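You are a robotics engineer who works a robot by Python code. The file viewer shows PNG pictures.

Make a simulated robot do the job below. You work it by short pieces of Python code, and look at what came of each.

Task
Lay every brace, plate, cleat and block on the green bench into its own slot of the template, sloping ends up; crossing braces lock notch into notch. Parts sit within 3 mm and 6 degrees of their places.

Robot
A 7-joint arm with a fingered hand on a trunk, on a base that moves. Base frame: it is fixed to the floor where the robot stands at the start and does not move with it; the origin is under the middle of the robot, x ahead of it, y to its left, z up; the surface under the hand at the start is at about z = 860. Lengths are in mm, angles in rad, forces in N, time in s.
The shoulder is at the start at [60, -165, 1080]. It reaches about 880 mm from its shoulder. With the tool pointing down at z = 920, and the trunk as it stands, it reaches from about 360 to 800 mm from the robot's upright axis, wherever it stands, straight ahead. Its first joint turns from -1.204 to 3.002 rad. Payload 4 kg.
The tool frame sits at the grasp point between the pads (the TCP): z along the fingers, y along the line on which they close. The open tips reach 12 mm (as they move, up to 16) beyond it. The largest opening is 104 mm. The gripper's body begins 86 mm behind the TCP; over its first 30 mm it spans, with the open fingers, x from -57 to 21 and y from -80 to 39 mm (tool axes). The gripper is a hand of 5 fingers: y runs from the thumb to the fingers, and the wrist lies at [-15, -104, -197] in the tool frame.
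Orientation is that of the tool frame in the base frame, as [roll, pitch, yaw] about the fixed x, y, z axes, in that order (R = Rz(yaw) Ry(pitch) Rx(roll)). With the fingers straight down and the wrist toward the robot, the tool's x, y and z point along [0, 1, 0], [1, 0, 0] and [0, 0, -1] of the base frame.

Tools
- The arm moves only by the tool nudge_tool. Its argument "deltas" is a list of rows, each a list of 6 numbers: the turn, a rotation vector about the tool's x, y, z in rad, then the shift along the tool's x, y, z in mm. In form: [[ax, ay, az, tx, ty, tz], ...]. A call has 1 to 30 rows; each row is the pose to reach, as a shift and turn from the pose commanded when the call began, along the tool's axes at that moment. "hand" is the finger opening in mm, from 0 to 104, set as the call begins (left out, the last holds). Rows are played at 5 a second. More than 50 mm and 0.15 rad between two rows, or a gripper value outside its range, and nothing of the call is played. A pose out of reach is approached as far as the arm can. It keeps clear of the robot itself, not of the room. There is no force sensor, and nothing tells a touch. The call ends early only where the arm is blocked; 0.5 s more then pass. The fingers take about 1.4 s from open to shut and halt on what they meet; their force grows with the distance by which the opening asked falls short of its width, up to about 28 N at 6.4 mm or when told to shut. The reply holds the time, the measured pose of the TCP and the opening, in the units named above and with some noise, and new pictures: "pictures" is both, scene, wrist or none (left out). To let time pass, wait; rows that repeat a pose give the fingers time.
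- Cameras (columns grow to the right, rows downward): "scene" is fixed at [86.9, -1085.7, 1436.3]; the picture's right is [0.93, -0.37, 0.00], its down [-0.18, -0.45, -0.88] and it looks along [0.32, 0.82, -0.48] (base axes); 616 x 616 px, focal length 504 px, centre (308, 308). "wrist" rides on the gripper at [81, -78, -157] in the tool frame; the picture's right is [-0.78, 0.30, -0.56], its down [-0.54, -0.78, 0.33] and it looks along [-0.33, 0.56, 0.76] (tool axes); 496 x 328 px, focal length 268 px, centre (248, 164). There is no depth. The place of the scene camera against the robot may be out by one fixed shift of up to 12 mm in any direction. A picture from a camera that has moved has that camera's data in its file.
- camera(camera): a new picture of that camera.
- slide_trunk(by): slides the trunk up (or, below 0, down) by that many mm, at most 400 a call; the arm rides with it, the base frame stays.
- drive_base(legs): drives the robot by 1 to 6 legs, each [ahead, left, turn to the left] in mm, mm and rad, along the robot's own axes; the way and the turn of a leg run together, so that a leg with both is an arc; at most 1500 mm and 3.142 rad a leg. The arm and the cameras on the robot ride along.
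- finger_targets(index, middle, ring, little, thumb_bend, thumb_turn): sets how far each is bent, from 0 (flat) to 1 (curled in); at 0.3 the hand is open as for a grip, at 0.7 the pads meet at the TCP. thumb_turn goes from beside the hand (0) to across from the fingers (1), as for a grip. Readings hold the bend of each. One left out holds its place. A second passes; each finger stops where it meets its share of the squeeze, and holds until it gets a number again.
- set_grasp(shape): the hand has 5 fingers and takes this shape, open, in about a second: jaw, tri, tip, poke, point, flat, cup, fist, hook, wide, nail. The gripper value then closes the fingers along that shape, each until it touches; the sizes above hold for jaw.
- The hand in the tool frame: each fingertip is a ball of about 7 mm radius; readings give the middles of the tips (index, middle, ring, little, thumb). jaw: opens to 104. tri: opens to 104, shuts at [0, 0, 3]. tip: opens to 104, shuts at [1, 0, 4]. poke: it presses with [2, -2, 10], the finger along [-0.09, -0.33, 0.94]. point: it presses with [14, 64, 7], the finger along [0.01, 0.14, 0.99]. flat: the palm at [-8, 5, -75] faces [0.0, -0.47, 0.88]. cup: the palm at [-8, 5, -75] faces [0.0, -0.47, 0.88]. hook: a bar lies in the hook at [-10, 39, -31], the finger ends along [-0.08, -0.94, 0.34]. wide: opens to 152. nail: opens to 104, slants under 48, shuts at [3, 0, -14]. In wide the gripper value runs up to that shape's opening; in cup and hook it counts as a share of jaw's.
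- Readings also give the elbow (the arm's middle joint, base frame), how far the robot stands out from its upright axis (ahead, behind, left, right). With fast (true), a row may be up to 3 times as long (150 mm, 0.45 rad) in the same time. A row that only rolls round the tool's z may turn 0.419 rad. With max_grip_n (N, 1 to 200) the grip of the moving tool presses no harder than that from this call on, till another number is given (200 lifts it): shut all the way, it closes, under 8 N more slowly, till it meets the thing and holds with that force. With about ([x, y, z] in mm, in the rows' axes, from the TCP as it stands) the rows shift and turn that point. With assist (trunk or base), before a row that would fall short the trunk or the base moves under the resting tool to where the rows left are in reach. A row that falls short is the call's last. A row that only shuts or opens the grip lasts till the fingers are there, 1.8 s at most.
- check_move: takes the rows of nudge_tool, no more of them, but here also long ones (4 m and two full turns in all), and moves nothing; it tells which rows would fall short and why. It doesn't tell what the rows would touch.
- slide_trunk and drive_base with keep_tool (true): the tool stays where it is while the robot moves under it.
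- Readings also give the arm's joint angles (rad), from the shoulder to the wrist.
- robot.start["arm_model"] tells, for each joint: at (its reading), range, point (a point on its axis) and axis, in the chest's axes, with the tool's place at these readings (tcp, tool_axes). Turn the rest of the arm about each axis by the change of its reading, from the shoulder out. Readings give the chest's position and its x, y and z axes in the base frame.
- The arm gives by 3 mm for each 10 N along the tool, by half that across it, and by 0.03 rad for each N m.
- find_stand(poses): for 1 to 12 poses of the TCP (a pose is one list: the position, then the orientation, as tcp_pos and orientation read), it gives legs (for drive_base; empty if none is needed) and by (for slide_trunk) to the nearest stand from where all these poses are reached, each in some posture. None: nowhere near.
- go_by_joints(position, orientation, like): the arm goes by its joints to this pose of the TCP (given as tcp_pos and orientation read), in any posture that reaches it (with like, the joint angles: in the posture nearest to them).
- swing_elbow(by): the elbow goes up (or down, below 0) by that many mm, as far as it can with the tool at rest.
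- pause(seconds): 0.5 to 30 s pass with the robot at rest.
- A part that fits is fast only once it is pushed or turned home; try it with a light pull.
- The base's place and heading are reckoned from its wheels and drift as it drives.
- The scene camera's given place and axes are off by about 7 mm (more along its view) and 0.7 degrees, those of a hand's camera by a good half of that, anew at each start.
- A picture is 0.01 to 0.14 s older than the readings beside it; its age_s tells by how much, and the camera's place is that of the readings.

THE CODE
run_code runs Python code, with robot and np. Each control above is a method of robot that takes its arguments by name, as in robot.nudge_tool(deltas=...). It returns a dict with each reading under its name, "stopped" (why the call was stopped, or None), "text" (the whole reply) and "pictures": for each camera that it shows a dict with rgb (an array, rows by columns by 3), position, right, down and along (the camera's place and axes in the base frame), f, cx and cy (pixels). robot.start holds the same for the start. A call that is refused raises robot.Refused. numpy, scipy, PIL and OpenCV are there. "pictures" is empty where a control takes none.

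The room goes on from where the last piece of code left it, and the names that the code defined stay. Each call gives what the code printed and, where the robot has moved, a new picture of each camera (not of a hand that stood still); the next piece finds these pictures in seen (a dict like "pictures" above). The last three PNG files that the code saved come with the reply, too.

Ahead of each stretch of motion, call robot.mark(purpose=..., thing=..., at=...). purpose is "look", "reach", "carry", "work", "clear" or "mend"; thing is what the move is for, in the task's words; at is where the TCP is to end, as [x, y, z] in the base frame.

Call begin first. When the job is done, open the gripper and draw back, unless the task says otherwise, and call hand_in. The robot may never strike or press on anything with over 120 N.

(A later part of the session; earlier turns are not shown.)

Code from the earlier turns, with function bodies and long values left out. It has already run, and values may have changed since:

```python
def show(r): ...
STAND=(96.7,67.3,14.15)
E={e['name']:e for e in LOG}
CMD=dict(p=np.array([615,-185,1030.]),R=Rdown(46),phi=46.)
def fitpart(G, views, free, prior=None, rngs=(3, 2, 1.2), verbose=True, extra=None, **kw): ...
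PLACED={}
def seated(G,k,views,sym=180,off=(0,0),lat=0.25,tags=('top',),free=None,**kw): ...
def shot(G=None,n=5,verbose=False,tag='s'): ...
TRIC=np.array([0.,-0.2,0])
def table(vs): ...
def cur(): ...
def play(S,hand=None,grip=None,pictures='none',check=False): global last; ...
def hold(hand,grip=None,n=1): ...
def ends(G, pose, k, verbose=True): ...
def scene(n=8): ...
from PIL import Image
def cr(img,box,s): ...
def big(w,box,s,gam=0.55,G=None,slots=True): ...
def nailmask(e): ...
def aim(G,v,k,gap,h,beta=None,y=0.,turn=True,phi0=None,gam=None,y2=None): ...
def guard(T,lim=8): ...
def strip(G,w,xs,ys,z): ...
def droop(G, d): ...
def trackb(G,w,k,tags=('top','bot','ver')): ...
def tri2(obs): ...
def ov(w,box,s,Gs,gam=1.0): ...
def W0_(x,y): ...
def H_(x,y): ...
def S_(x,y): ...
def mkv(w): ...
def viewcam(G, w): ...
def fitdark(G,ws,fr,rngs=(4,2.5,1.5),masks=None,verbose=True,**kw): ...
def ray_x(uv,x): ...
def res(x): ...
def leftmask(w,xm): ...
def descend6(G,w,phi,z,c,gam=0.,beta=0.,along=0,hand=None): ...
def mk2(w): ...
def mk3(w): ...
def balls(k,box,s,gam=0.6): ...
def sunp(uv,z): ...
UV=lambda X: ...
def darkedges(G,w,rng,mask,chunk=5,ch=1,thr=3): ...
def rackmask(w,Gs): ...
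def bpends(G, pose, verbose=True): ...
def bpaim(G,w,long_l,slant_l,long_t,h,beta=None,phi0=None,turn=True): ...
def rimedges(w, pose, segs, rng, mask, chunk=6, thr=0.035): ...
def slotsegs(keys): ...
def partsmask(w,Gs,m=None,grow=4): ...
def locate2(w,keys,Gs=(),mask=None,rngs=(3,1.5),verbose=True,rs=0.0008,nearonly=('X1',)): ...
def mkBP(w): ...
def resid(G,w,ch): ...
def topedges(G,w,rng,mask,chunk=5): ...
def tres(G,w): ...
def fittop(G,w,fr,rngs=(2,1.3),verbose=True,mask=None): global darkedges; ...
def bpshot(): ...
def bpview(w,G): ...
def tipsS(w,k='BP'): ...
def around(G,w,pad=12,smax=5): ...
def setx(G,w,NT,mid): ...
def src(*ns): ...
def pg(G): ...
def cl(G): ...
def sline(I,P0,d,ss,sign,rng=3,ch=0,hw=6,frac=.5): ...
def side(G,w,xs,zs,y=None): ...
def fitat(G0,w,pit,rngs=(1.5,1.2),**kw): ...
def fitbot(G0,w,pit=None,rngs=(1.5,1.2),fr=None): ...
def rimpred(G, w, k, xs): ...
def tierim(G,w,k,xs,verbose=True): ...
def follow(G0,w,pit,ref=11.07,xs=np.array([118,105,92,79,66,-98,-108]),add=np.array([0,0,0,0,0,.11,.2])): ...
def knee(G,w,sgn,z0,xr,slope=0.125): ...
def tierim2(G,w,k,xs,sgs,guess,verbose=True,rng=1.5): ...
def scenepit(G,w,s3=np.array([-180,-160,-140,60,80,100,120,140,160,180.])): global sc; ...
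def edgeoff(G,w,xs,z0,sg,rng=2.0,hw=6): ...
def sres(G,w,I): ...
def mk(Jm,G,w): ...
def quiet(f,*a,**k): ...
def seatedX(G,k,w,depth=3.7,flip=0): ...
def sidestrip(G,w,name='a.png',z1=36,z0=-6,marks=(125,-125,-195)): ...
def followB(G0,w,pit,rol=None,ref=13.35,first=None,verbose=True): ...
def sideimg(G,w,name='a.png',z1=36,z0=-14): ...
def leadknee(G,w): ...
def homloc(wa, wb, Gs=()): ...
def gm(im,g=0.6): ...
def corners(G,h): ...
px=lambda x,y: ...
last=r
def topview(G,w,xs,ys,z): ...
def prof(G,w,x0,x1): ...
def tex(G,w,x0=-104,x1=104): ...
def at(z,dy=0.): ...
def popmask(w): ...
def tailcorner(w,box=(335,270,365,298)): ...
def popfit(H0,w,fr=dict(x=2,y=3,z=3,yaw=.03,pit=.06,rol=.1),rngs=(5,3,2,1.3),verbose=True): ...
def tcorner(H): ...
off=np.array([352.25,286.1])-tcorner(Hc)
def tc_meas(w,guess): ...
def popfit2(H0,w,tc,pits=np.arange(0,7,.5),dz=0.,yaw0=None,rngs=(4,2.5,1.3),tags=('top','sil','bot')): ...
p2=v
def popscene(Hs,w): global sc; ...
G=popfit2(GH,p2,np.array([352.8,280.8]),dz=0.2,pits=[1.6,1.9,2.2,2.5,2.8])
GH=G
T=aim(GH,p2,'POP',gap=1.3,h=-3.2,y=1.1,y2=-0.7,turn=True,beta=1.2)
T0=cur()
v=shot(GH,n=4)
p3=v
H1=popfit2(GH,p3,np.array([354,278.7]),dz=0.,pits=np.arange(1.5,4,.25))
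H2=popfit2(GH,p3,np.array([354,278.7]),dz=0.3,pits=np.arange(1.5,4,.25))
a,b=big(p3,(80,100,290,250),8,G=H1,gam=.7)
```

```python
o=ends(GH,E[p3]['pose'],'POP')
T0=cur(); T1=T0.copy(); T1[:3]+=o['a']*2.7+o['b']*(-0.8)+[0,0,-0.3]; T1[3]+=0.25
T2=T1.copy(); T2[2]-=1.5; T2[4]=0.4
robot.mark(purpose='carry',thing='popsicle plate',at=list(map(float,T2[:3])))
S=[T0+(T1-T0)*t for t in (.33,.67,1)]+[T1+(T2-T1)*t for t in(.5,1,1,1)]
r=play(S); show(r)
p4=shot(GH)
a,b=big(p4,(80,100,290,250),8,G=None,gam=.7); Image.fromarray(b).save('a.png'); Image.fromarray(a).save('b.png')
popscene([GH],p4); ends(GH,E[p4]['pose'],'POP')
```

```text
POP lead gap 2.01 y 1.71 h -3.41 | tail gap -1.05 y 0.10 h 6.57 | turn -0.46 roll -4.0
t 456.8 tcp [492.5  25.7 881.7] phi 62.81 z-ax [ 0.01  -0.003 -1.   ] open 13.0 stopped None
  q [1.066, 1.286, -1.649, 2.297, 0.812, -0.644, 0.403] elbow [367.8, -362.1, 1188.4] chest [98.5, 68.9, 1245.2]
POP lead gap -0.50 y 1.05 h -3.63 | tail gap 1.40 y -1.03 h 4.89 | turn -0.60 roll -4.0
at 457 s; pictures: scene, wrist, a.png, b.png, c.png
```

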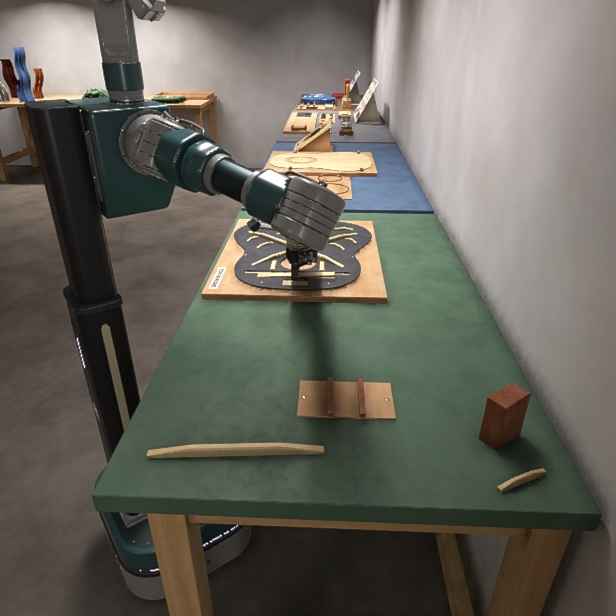

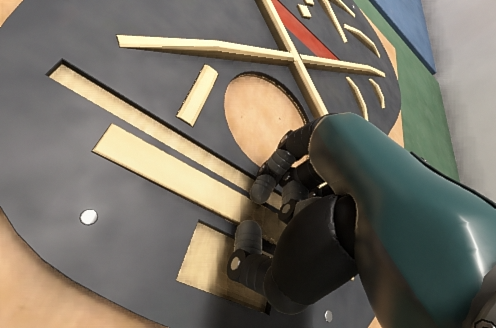

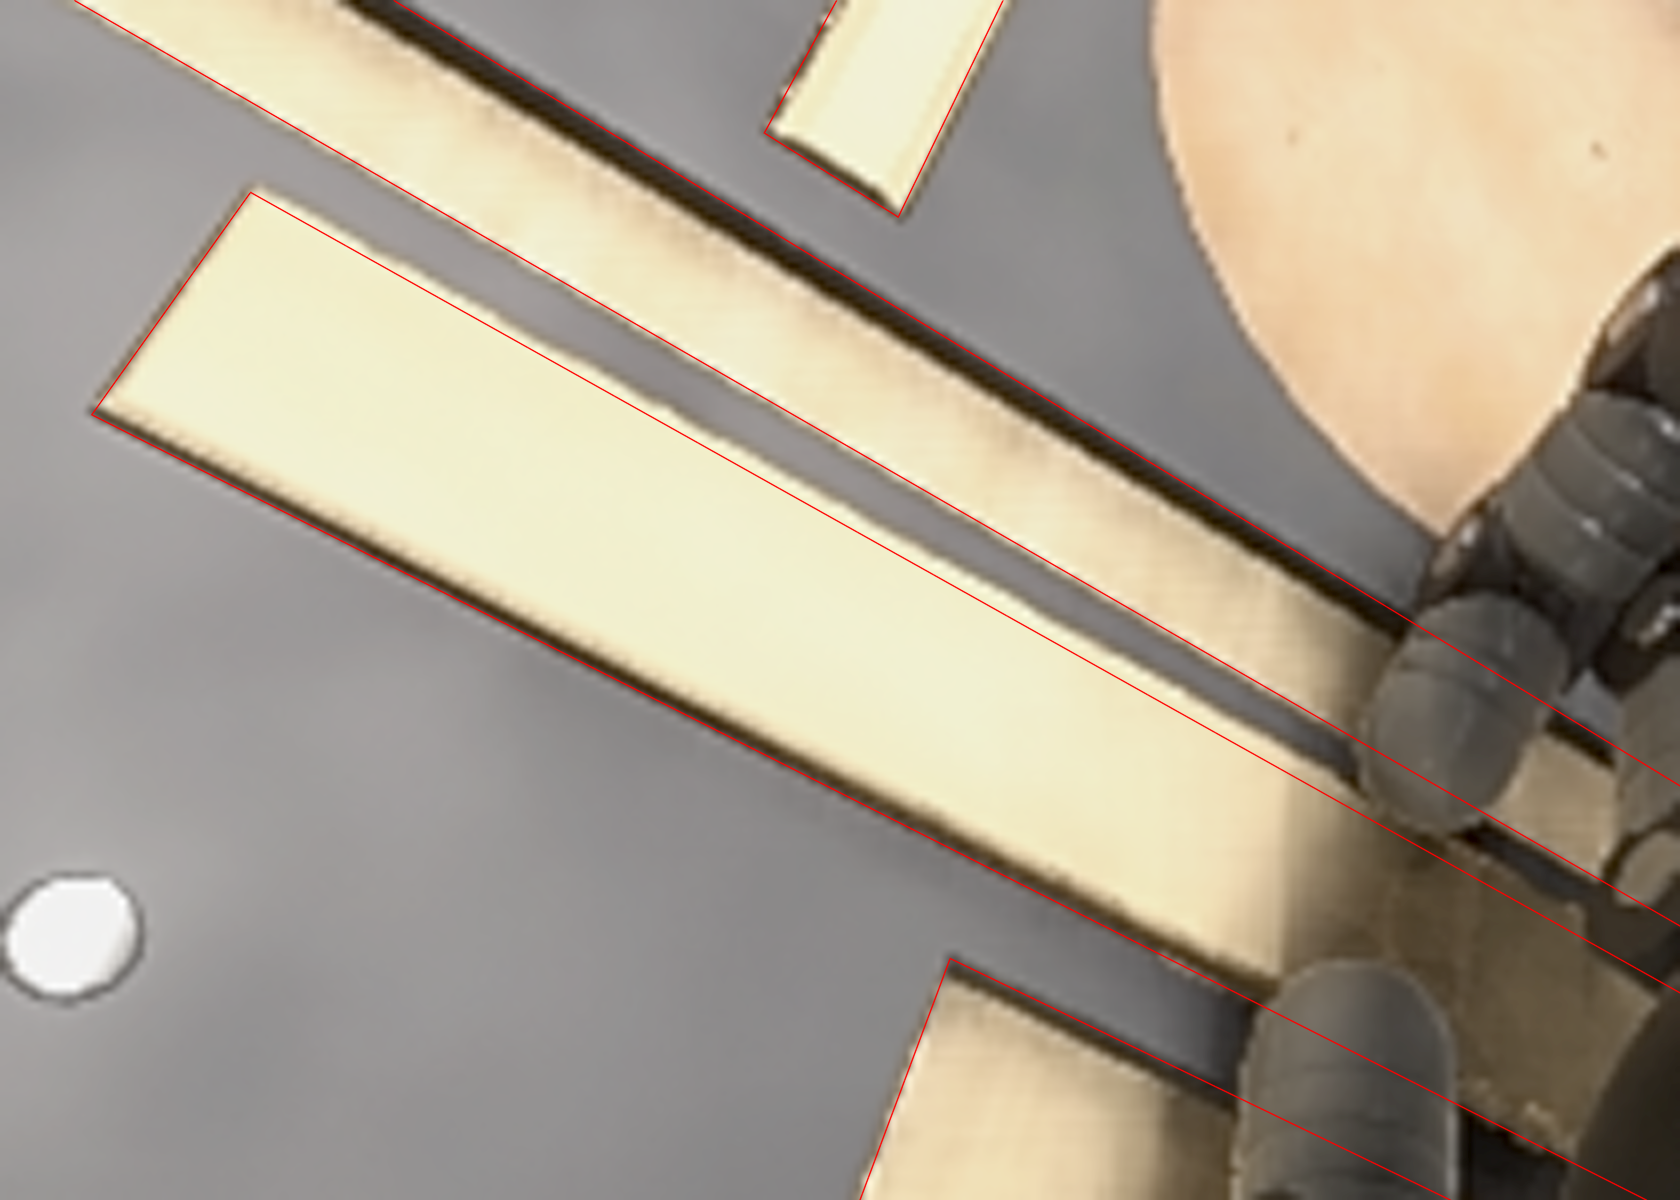

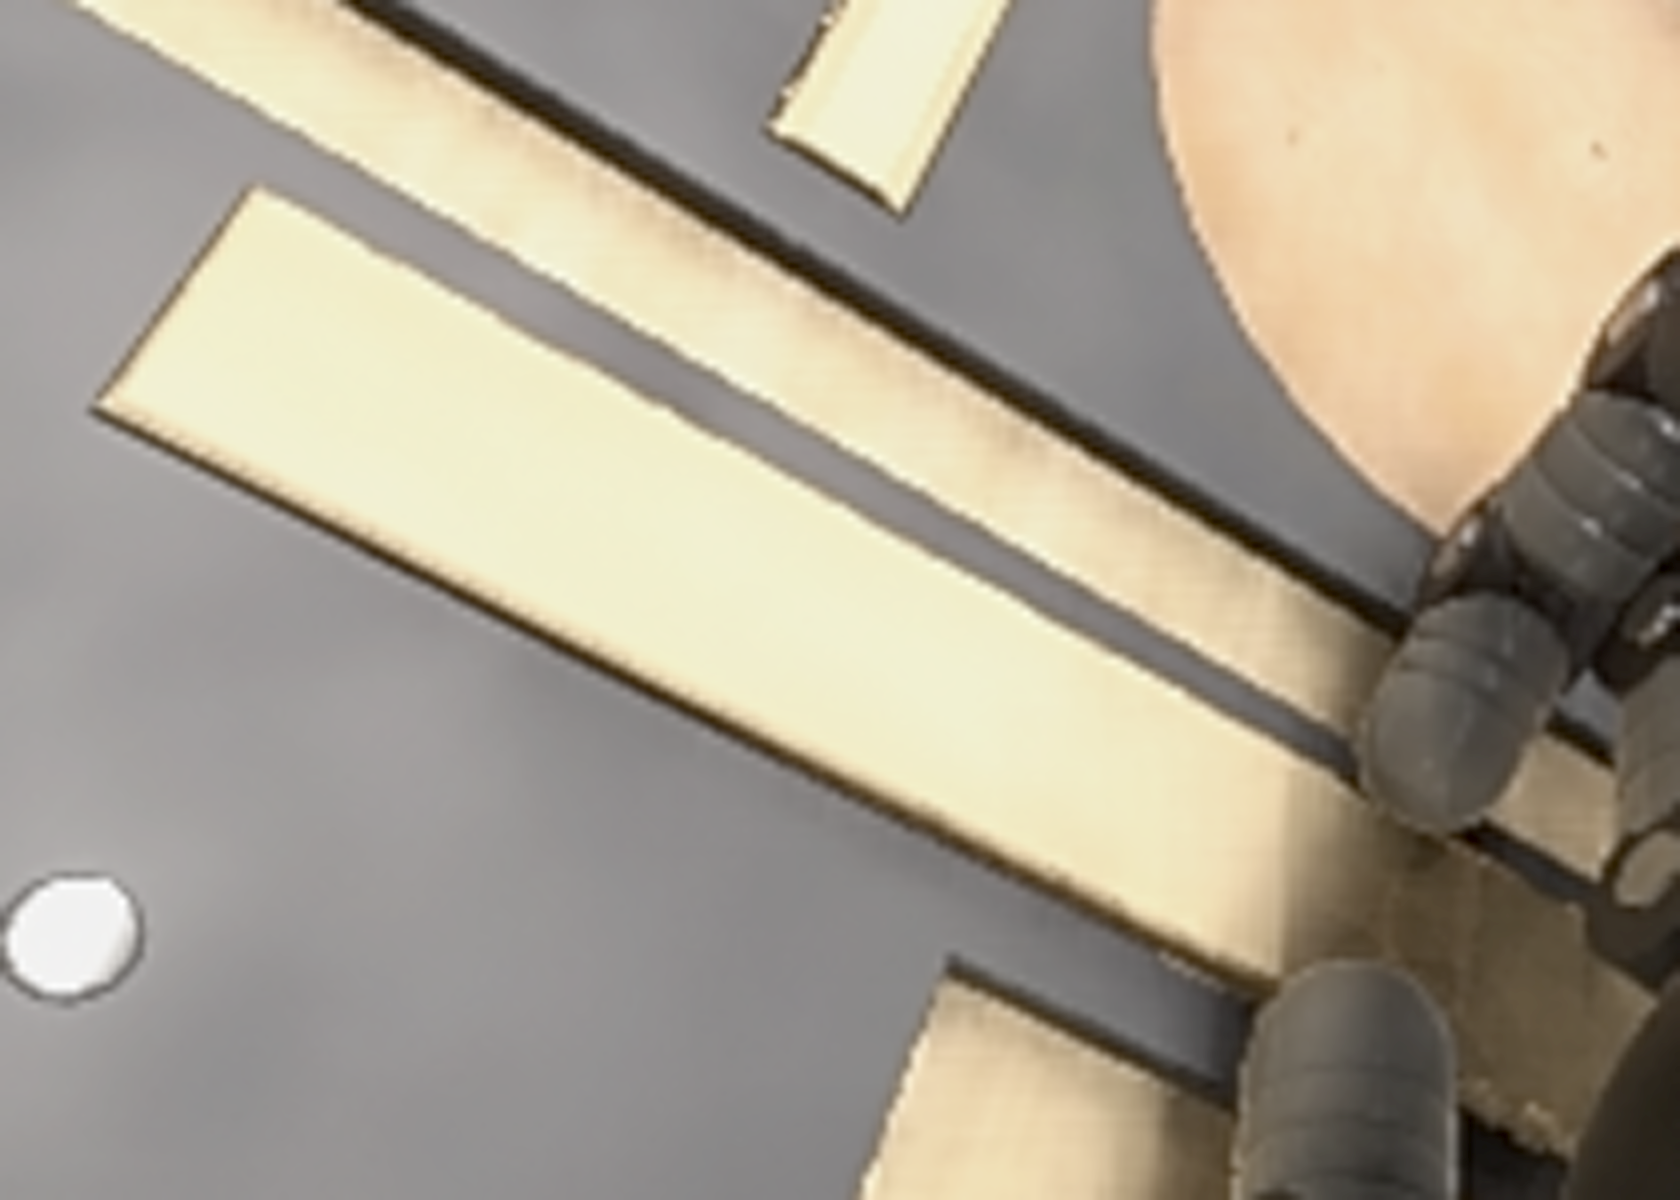

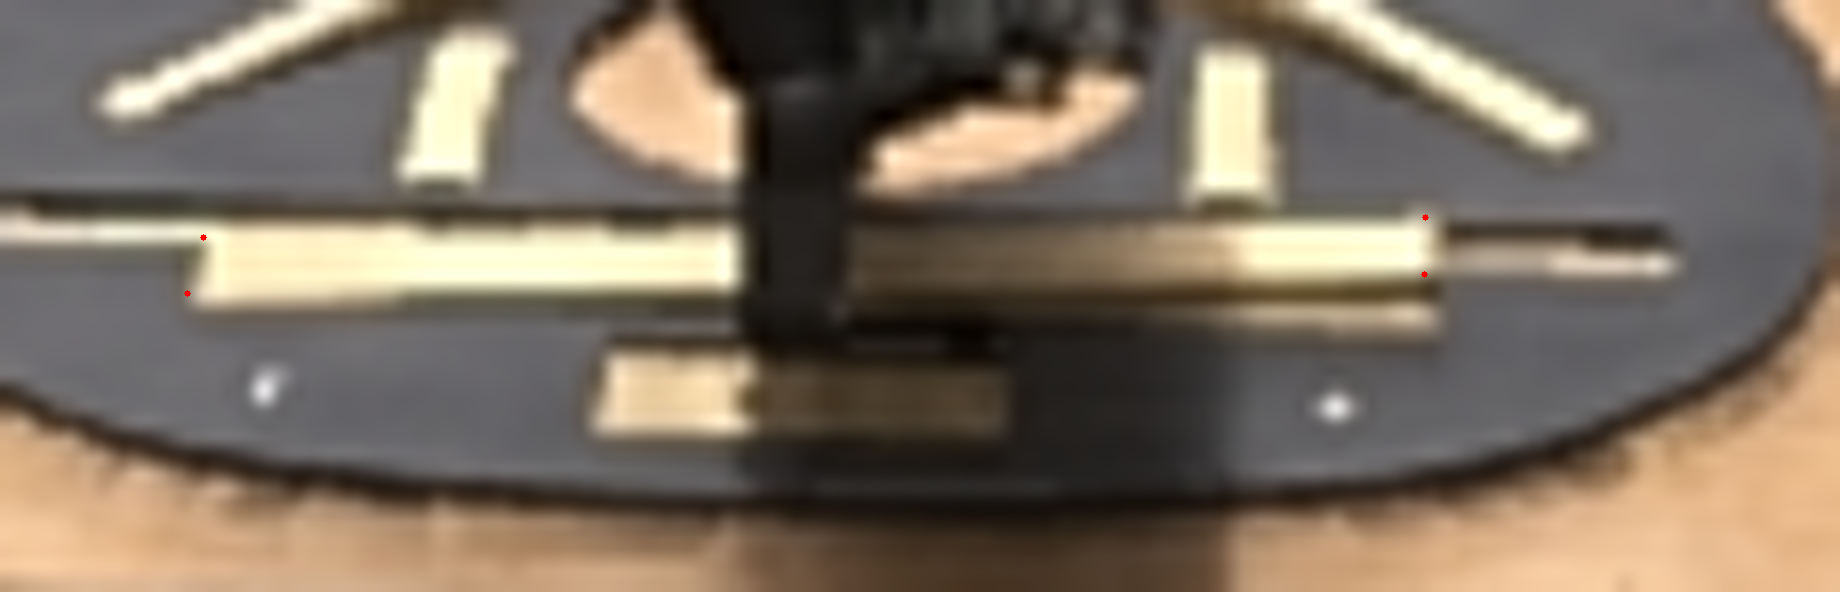

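```python
H=cl(GH); H.update(x=1.8,pit=np.radians(1.9),yaw=np.radians(3.1),y=-0.4)
for dz in (0,-0.4):
  for pit in (1.3,1.7,2.1):
    K=cl(H); K.update(z=H['z']+dz,pit=np.radians(pit))
    fitpart(K,[p4],dict(x=2,y=2,yaw=.04,rol=.05),rngs=(2.5,1.3),chunk=3,thr=5,tags=('top','sil','bot'),mask=nailmask(E[p4]),verbose=False)
    print(dz,pit,np.round(tcorner(K)+off,2),end=' '); ends(K,E[p4]['pose'],'POP')
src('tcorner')
print(last['fingertips'],last['opening'])
```

```text
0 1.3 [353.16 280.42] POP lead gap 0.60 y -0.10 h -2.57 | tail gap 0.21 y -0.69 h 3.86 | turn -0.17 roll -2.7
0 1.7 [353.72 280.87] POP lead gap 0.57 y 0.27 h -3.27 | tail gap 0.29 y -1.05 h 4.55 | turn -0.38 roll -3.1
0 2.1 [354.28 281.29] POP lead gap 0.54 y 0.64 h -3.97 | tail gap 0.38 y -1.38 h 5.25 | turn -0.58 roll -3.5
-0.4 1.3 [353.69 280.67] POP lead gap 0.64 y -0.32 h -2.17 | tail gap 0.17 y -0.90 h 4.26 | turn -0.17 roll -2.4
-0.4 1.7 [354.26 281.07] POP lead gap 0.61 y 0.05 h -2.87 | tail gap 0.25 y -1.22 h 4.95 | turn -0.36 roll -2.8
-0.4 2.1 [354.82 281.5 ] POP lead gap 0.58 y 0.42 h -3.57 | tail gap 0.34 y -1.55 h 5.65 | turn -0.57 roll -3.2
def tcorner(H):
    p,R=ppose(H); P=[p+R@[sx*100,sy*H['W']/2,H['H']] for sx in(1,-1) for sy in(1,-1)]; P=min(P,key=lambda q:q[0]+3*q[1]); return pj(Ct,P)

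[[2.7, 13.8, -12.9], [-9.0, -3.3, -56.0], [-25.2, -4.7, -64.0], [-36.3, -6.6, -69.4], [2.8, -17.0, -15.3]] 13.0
at 457 s; pictures: none, as the robot has not moved
```

```python
GH=cl(K); 
T0=cur(); T1=T0.copy(); T1[2]-=2.3; T1[4]=-0.6; T1[3]+=0.1; T1[:3]+=o['b']*0.15
robot.mark(purpose='carry',thing='popsicle plate',at=list(map(float,T1[:3])))
r=play([T0+(T1-T0)*t for t in (.33,.67,1,1,1)]); show(r); print(last['fingertips'])
p5=shot(GH)
a,b=big(p5,(80,100,290,250),8,G=None,gam=.7); Image.fromarray(b).save('a.png')
popscene([GH],p5); ends(GH,E[p5]['pose'],'POP')
```

```text
t 457.9 tcp [490.9  26.3 879. ] phi 63.04 z-ax [-0.007  0.002 -1.   ] open 13.0 stopped None
  q [1.07, 1.285, -1.655, 2.283, 0.846, -0.63, 0.375] elbow [369.6, -360.9, 1190.0] chest [98.4, 68.8, 1245.2]
[[3.5, 12.8, -13.3], [-9.0, -3.3, -56.0], [-25.2, -4.7, -64.0], [-36.3, -6.6, -69.4], [2.8, -17.0, -15.3]]
POP lead gap 0.13 y 0.03 h -4.33 | tail gap 0.66 y -0.81 h 1.66 | turn -0.24 roll -3.2
at 458 s; pictures: scene, wrist, a.png, c.png
```

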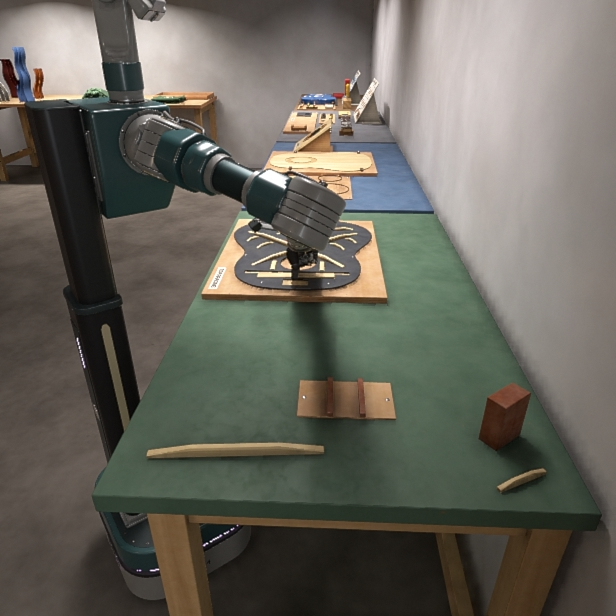

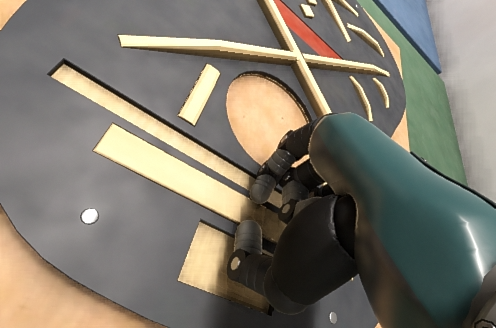

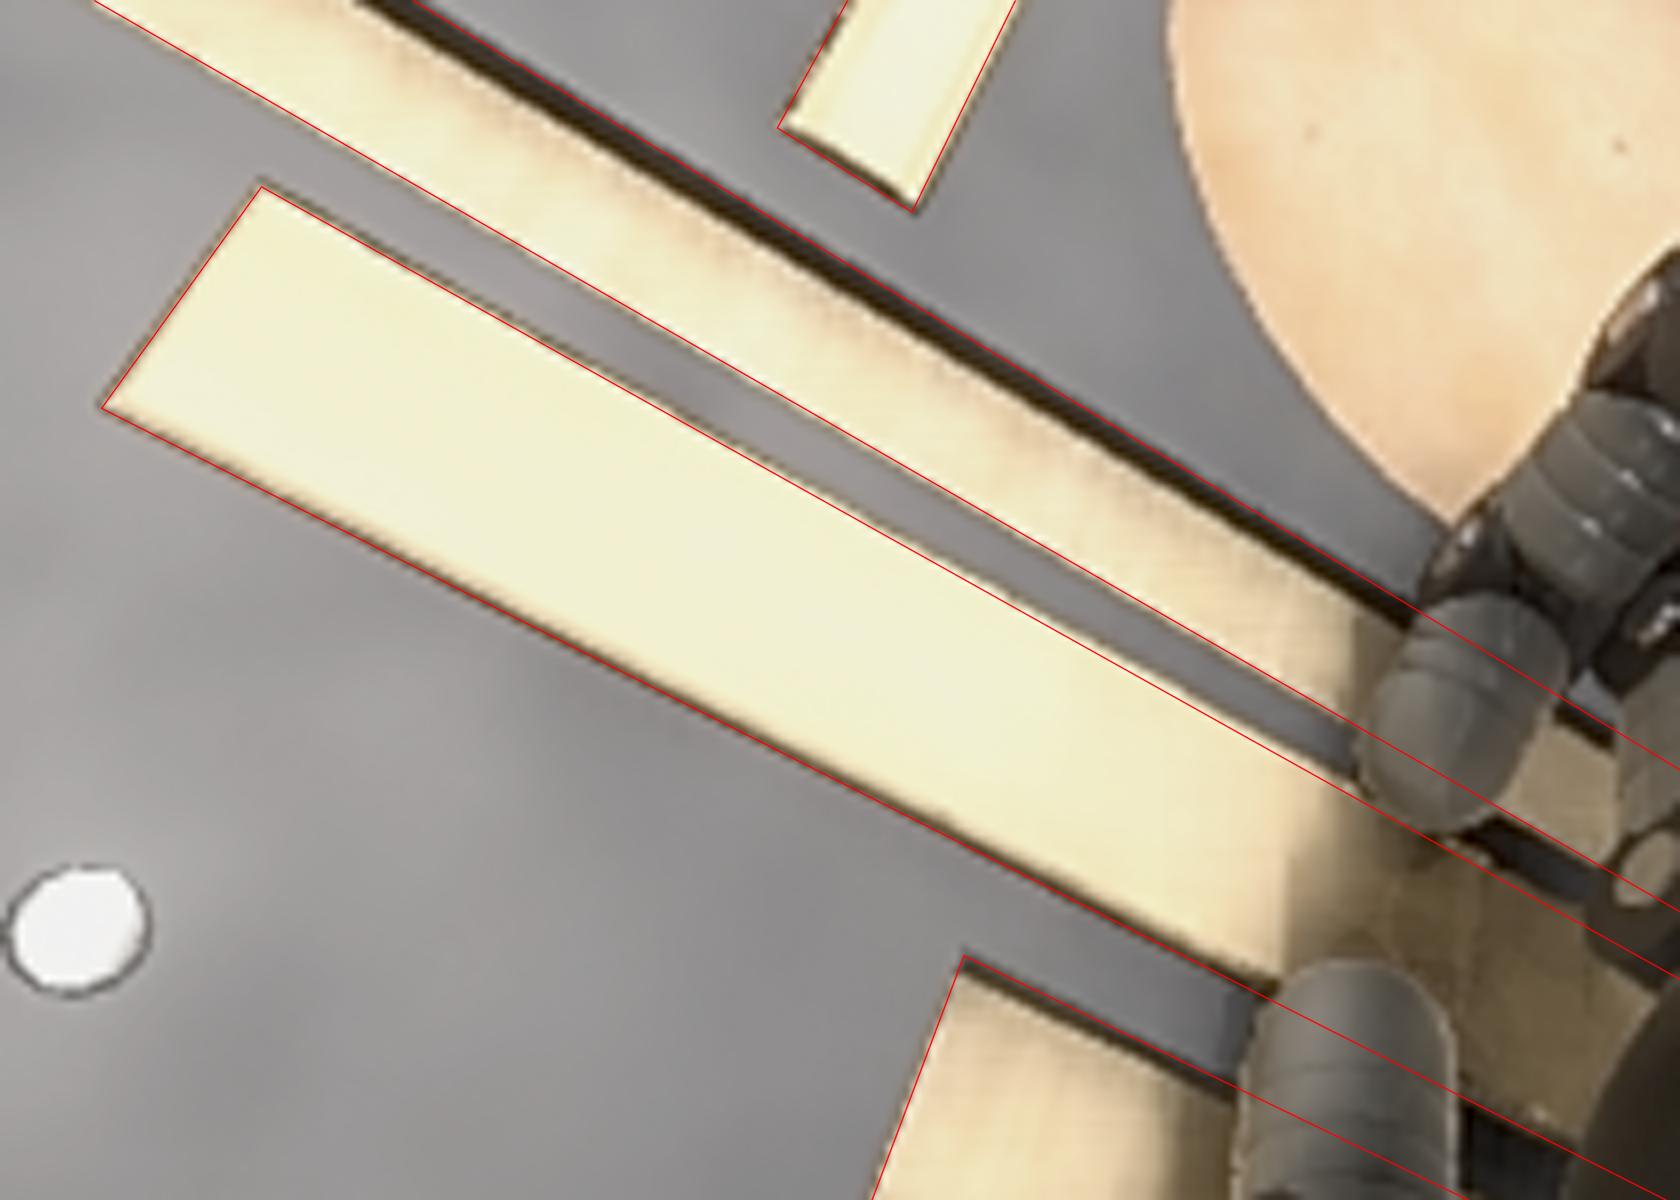

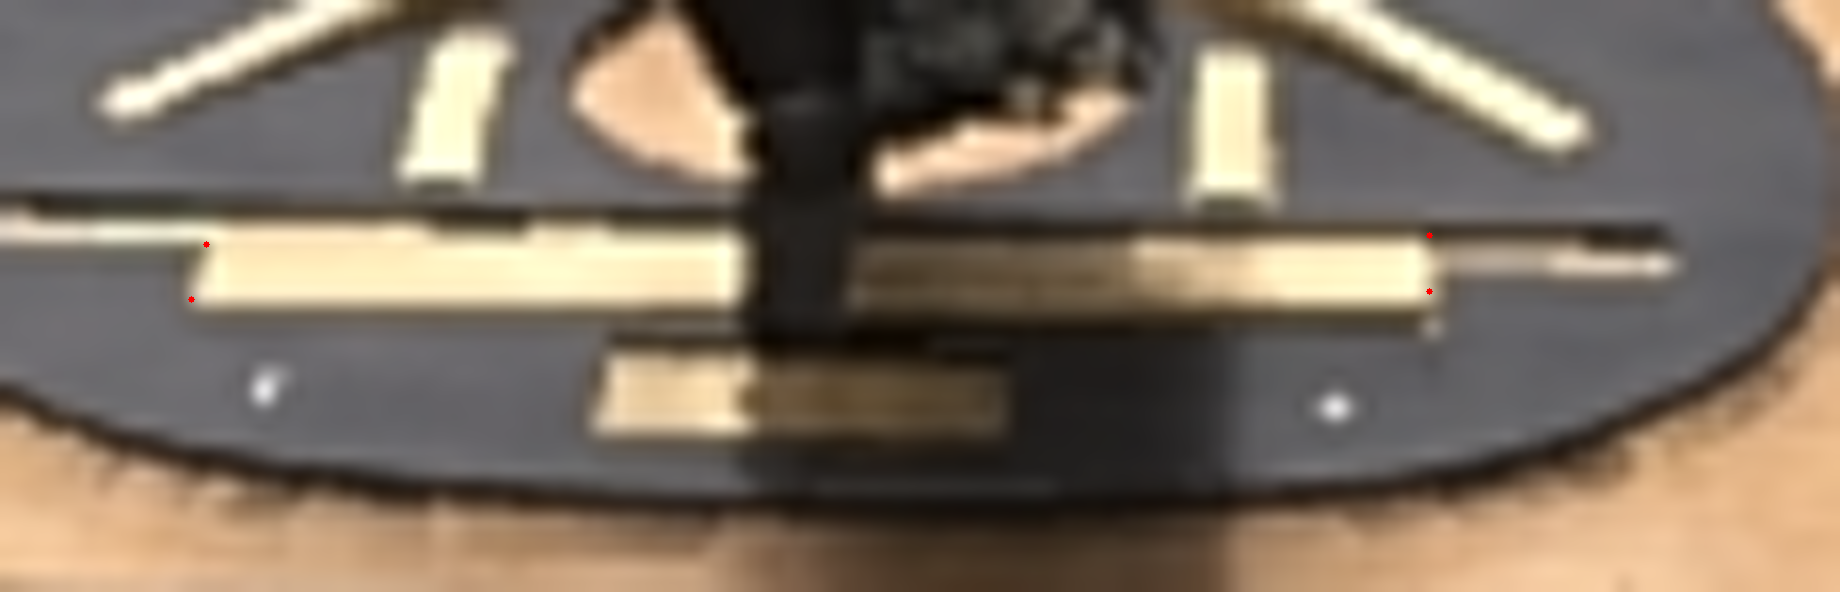

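```python
T0=cur(); T1=T0.copy(); T1[2]-=0.7; T1[4]=-0.9
robot.mark(purpose='carry',thing='popsicle plate',at=list(map(float,T1[:3])))
r=play([T1,T1]); show(r)
robot.mark(purpose='clear',thing='popsicle plate',at=list(map(float,T1[:3])))
r=hold(22); show(r)
p6=shot(GH)
a,b=big(p6,(80,100,290,250),8,G=None,gam=.7); Image.fromarray(b).save('a.png')
HP=seated(GH,'POP',[p6],tags=('top','sil'),chunk=4,mask=nailmask(E[p6])); ends(HP,E[p6]['pose'],'POP')
popscene([HP],p6)
```

```text
t 458.4 tcp [490.8  26.4 878.9] phi 63.09 z-ax [-0.016  0.009 -1.   ] open 13.0 stopped None
  q [1.073, 1.285, -1.656, 2.278, 0.867, -0.623, 0.363] elbow [369.6, -360.9, 1190.0] chest [98.6, 68.6, 1245.1]
t 459.5 open 22.9 tips [[1.9, 19.1, -14.8], [-9.0, -3.3, -56.0], [2.8, -18.5, -14.7]]
t 459.5 tcp [490.1  27.5 878.7] phi 63.09 z-ax [-0.018  0.01  -1.   ] open 22.9 stopped None
  q [1.072, 1.285, -1.658, 2.278, 0.866, -0.623, 0.363] elbow [369.6, -360.9, 1190.0] chest [97.9, 68.6, 1245.2]
n 92 med 0.06 out 7 | x 490.52(0.07) y 26.60(0.24) z 881.26(0.45) yaw 156.15(0.13)deg pit -0.28(0.28)deg rol 0.67(0.44)deg
POP off along 0.05 across 0.03 height -4.68 turn 0.16 deg; pitch 0.28 roll 0.67 world [-0.06 -0.   -4.68]
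POP lead gap 0.30 y -0.31 h -4.19 | tail gap 0.41 y 0.25 h -5.17 | turn 0.16 roll 0.7
at 460 s; pictures: scene, wrist, a.png, c.png
```

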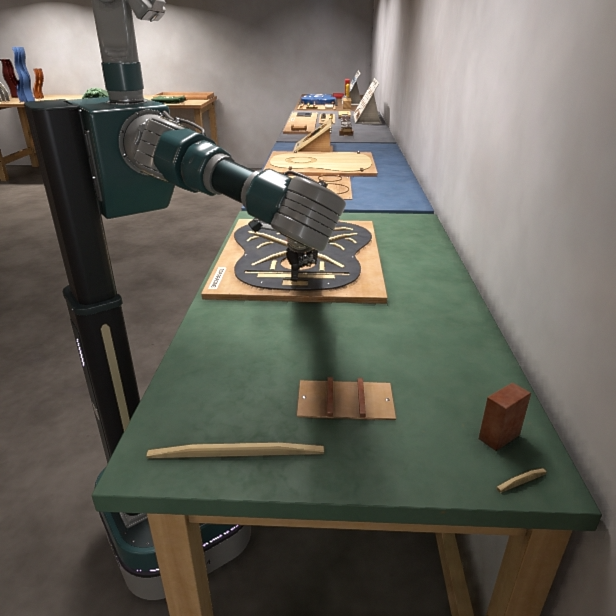

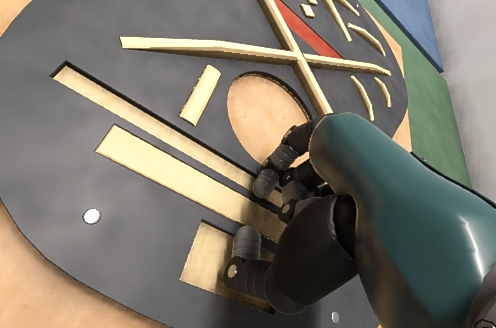

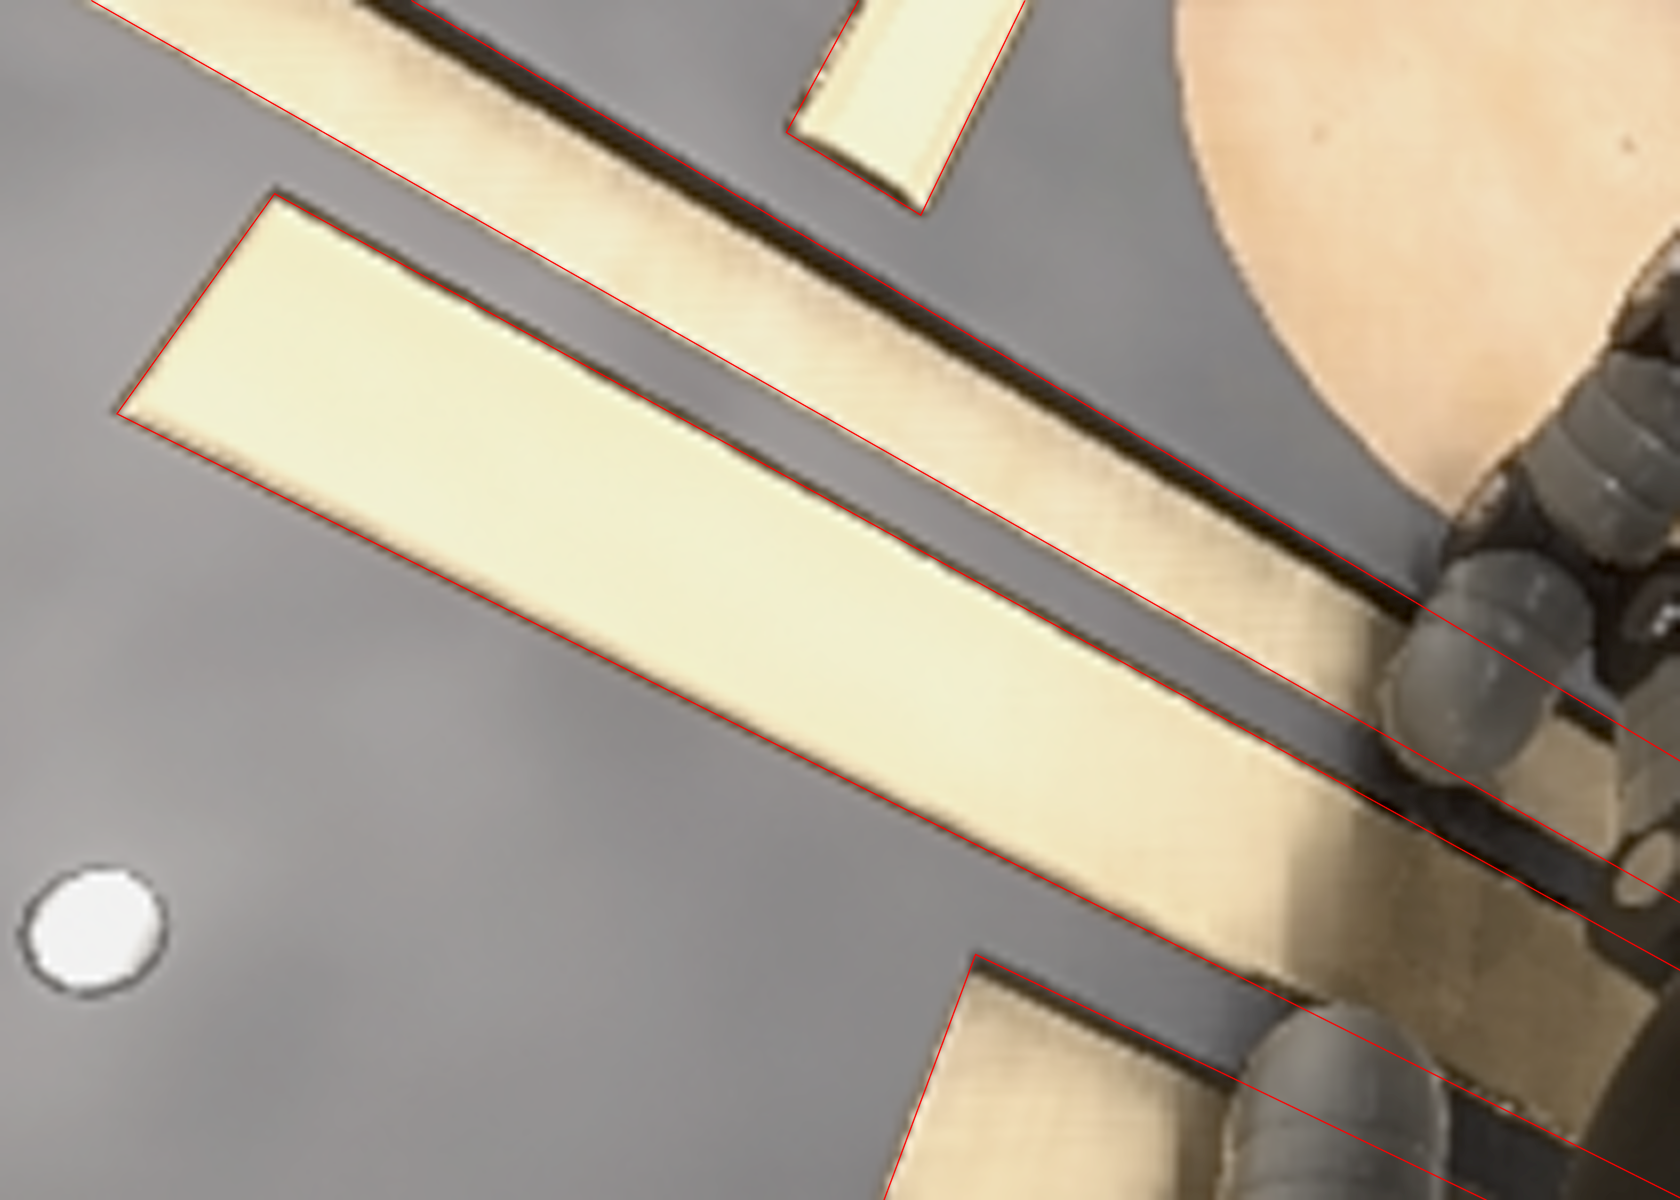

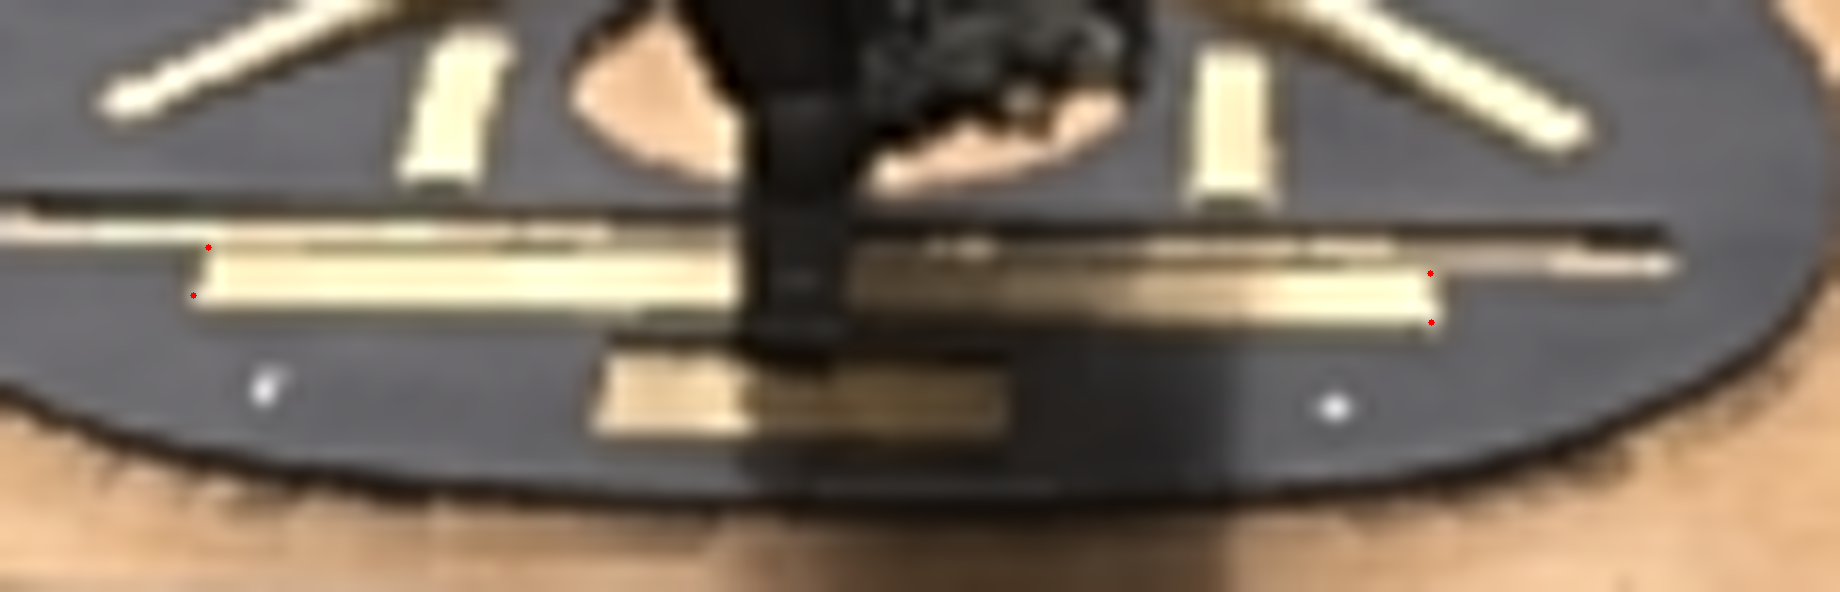

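```python
PLACED['POP']=HP
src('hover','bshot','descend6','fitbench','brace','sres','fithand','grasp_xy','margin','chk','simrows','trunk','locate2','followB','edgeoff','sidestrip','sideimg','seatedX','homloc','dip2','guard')
sc=scene(10); im=cr(np.clip(sc['rgb'],0,255).astype(np.uint8),(140,432,332,468),10); Image.fromarray(im).save('a.png')
print(TRIC, STAND, {k:pg(PLACED[k]) for k in ('X1','X2') if k in PLACED}, list(PLACED))
```

```text
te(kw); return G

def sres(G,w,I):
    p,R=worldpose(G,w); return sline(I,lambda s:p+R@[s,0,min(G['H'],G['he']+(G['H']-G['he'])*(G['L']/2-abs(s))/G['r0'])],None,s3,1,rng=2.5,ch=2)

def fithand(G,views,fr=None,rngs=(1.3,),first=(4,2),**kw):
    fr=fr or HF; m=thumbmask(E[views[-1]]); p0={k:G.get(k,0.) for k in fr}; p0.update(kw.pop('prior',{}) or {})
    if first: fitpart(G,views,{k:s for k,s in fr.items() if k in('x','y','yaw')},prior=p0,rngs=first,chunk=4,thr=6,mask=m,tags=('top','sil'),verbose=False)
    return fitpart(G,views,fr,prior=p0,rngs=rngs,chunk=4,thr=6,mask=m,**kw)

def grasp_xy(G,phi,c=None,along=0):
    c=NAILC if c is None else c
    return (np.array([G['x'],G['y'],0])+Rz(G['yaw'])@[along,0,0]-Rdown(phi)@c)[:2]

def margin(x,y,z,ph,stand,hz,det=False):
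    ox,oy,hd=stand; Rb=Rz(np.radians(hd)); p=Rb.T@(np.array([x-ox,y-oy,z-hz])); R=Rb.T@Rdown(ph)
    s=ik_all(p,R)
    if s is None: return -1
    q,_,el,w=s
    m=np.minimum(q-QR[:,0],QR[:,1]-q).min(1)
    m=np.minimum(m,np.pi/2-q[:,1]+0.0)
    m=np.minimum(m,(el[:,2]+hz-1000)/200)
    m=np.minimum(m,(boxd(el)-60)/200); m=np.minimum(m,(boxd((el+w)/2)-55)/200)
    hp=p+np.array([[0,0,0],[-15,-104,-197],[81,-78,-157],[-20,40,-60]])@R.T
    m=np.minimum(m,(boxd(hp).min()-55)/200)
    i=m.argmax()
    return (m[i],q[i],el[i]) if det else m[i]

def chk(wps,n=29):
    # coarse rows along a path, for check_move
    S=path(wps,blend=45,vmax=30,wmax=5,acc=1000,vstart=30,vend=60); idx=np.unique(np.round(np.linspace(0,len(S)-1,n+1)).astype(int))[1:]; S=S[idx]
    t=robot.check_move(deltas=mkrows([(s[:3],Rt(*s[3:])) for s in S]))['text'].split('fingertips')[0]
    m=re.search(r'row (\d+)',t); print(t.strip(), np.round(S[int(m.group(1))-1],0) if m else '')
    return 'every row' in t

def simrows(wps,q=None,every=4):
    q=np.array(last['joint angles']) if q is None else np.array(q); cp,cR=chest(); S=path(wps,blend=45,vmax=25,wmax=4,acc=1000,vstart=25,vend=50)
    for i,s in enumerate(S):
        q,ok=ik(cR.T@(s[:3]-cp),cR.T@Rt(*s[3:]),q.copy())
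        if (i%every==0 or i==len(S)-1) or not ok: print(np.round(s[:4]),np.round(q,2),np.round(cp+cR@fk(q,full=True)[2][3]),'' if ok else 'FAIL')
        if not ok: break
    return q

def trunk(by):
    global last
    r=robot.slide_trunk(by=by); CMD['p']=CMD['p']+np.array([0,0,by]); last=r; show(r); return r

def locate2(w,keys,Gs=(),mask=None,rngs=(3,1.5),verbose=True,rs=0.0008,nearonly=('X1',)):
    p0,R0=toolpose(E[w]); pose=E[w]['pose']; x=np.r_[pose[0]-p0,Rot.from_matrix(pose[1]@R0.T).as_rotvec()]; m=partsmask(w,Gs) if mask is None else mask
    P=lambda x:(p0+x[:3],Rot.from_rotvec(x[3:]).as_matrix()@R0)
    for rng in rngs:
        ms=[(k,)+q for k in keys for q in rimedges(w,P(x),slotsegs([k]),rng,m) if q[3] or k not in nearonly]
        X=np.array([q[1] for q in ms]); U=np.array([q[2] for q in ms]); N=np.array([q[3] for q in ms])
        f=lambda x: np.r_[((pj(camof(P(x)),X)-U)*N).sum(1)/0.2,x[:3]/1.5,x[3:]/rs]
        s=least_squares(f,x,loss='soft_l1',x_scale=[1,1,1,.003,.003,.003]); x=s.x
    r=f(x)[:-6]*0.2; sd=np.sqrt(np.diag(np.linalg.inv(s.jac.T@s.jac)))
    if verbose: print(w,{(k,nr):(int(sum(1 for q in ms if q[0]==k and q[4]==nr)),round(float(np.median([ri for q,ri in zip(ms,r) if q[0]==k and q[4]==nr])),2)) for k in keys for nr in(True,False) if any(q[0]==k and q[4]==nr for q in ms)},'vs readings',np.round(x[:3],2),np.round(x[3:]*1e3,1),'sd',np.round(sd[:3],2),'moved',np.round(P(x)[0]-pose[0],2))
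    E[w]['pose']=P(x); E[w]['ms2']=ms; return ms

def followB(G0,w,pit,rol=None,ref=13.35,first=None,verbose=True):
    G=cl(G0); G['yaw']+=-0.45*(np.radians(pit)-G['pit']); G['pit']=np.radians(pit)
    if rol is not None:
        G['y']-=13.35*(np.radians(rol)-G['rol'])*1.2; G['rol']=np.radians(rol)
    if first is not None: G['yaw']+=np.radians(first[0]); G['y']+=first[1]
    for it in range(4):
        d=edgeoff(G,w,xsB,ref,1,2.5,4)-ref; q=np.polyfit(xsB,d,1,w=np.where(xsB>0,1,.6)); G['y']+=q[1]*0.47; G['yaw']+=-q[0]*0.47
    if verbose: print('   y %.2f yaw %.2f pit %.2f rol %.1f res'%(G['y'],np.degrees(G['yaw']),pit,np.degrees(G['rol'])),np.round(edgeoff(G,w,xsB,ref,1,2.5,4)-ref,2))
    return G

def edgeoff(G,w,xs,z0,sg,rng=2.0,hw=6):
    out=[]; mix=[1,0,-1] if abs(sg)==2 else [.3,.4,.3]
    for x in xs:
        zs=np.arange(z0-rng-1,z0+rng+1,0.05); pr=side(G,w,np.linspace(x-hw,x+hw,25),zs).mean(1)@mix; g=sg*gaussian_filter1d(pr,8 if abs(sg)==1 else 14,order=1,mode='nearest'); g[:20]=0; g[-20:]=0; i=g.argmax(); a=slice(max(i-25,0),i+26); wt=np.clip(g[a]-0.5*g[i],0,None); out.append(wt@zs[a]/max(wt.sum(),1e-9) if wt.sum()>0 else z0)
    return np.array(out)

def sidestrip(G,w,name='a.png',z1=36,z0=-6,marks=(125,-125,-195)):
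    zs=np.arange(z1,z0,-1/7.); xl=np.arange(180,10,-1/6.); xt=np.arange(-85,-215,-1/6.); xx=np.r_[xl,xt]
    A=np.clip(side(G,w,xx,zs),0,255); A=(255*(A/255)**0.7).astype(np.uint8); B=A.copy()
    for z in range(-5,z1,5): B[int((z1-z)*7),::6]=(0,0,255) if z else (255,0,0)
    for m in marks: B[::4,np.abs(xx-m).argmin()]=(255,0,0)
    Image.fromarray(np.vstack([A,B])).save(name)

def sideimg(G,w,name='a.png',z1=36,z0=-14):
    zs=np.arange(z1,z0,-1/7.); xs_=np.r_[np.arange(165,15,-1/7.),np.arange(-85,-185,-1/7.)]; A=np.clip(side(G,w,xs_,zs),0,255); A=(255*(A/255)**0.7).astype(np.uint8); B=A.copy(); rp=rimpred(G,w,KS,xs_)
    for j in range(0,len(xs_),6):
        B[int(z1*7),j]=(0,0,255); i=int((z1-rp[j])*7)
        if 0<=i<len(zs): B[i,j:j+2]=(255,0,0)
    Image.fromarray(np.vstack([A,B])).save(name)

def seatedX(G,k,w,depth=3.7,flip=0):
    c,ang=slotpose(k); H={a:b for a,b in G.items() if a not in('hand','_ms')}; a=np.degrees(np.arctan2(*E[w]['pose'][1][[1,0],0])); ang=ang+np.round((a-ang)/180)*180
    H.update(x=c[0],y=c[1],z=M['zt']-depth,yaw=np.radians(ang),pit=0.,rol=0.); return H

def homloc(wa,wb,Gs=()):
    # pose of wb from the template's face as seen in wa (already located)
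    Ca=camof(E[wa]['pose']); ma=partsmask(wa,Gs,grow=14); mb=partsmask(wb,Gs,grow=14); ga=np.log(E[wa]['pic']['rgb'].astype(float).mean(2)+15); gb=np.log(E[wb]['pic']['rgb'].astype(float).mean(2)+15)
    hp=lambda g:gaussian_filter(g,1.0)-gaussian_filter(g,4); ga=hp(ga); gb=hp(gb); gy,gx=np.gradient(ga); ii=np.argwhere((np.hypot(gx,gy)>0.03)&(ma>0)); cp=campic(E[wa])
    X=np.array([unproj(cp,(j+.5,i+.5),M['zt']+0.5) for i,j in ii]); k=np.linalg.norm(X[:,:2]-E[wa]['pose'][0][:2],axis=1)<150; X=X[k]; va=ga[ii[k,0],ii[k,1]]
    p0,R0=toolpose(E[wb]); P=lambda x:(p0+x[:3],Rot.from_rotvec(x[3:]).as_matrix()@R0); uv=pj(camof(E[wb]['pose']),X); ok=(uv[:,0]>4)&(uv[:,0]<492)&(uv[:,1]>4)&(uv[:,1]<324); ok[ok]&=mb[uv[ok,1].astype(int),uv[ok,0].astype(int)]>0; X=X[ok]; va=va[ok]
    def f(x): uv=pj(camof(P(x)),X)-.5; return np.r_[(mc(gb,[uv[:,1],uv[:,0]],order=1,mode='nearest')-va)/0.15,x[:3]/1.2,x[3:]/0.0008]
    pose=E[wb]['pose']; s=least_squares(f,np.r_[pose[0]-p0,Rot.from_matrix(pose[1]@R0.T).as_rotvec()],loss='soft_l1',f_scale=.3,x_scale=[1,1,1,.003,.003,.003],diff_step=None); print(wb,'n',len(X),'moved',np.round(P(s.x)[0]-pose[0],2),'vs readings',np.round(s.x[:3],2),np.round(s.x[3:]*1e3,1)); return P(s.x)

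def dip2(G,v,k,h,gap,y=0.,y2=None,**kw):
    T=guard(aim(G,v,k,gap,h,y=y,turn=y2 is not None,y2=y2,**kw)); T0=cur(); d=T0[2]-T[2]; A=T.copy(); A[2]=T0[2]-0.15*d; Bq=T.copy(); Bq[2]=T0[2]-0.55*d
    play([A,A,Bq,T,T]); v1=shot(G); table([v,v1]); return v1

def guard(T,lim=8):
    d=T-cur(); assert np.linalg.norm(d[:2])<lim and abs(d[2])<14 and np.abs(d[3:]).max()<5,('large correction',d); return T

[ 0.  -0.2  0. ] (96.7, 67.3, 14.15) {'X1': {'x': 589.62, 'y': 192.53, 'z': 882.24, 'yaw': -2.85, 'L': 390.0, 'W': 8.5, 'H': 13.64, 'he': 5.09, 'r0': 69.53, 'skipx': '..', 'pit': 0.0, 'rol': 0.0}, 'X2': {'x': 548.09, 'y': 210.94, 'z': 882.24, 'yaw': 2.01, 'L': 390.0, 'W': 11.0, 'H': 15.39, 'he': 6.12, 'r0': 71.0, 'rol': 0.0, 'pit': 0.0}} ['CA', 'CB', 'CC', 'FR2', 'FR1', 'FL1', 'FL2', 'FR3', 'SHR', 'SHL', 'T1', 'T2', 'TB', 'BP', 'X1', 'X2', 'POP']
at 460 s; pictures: a.png
```

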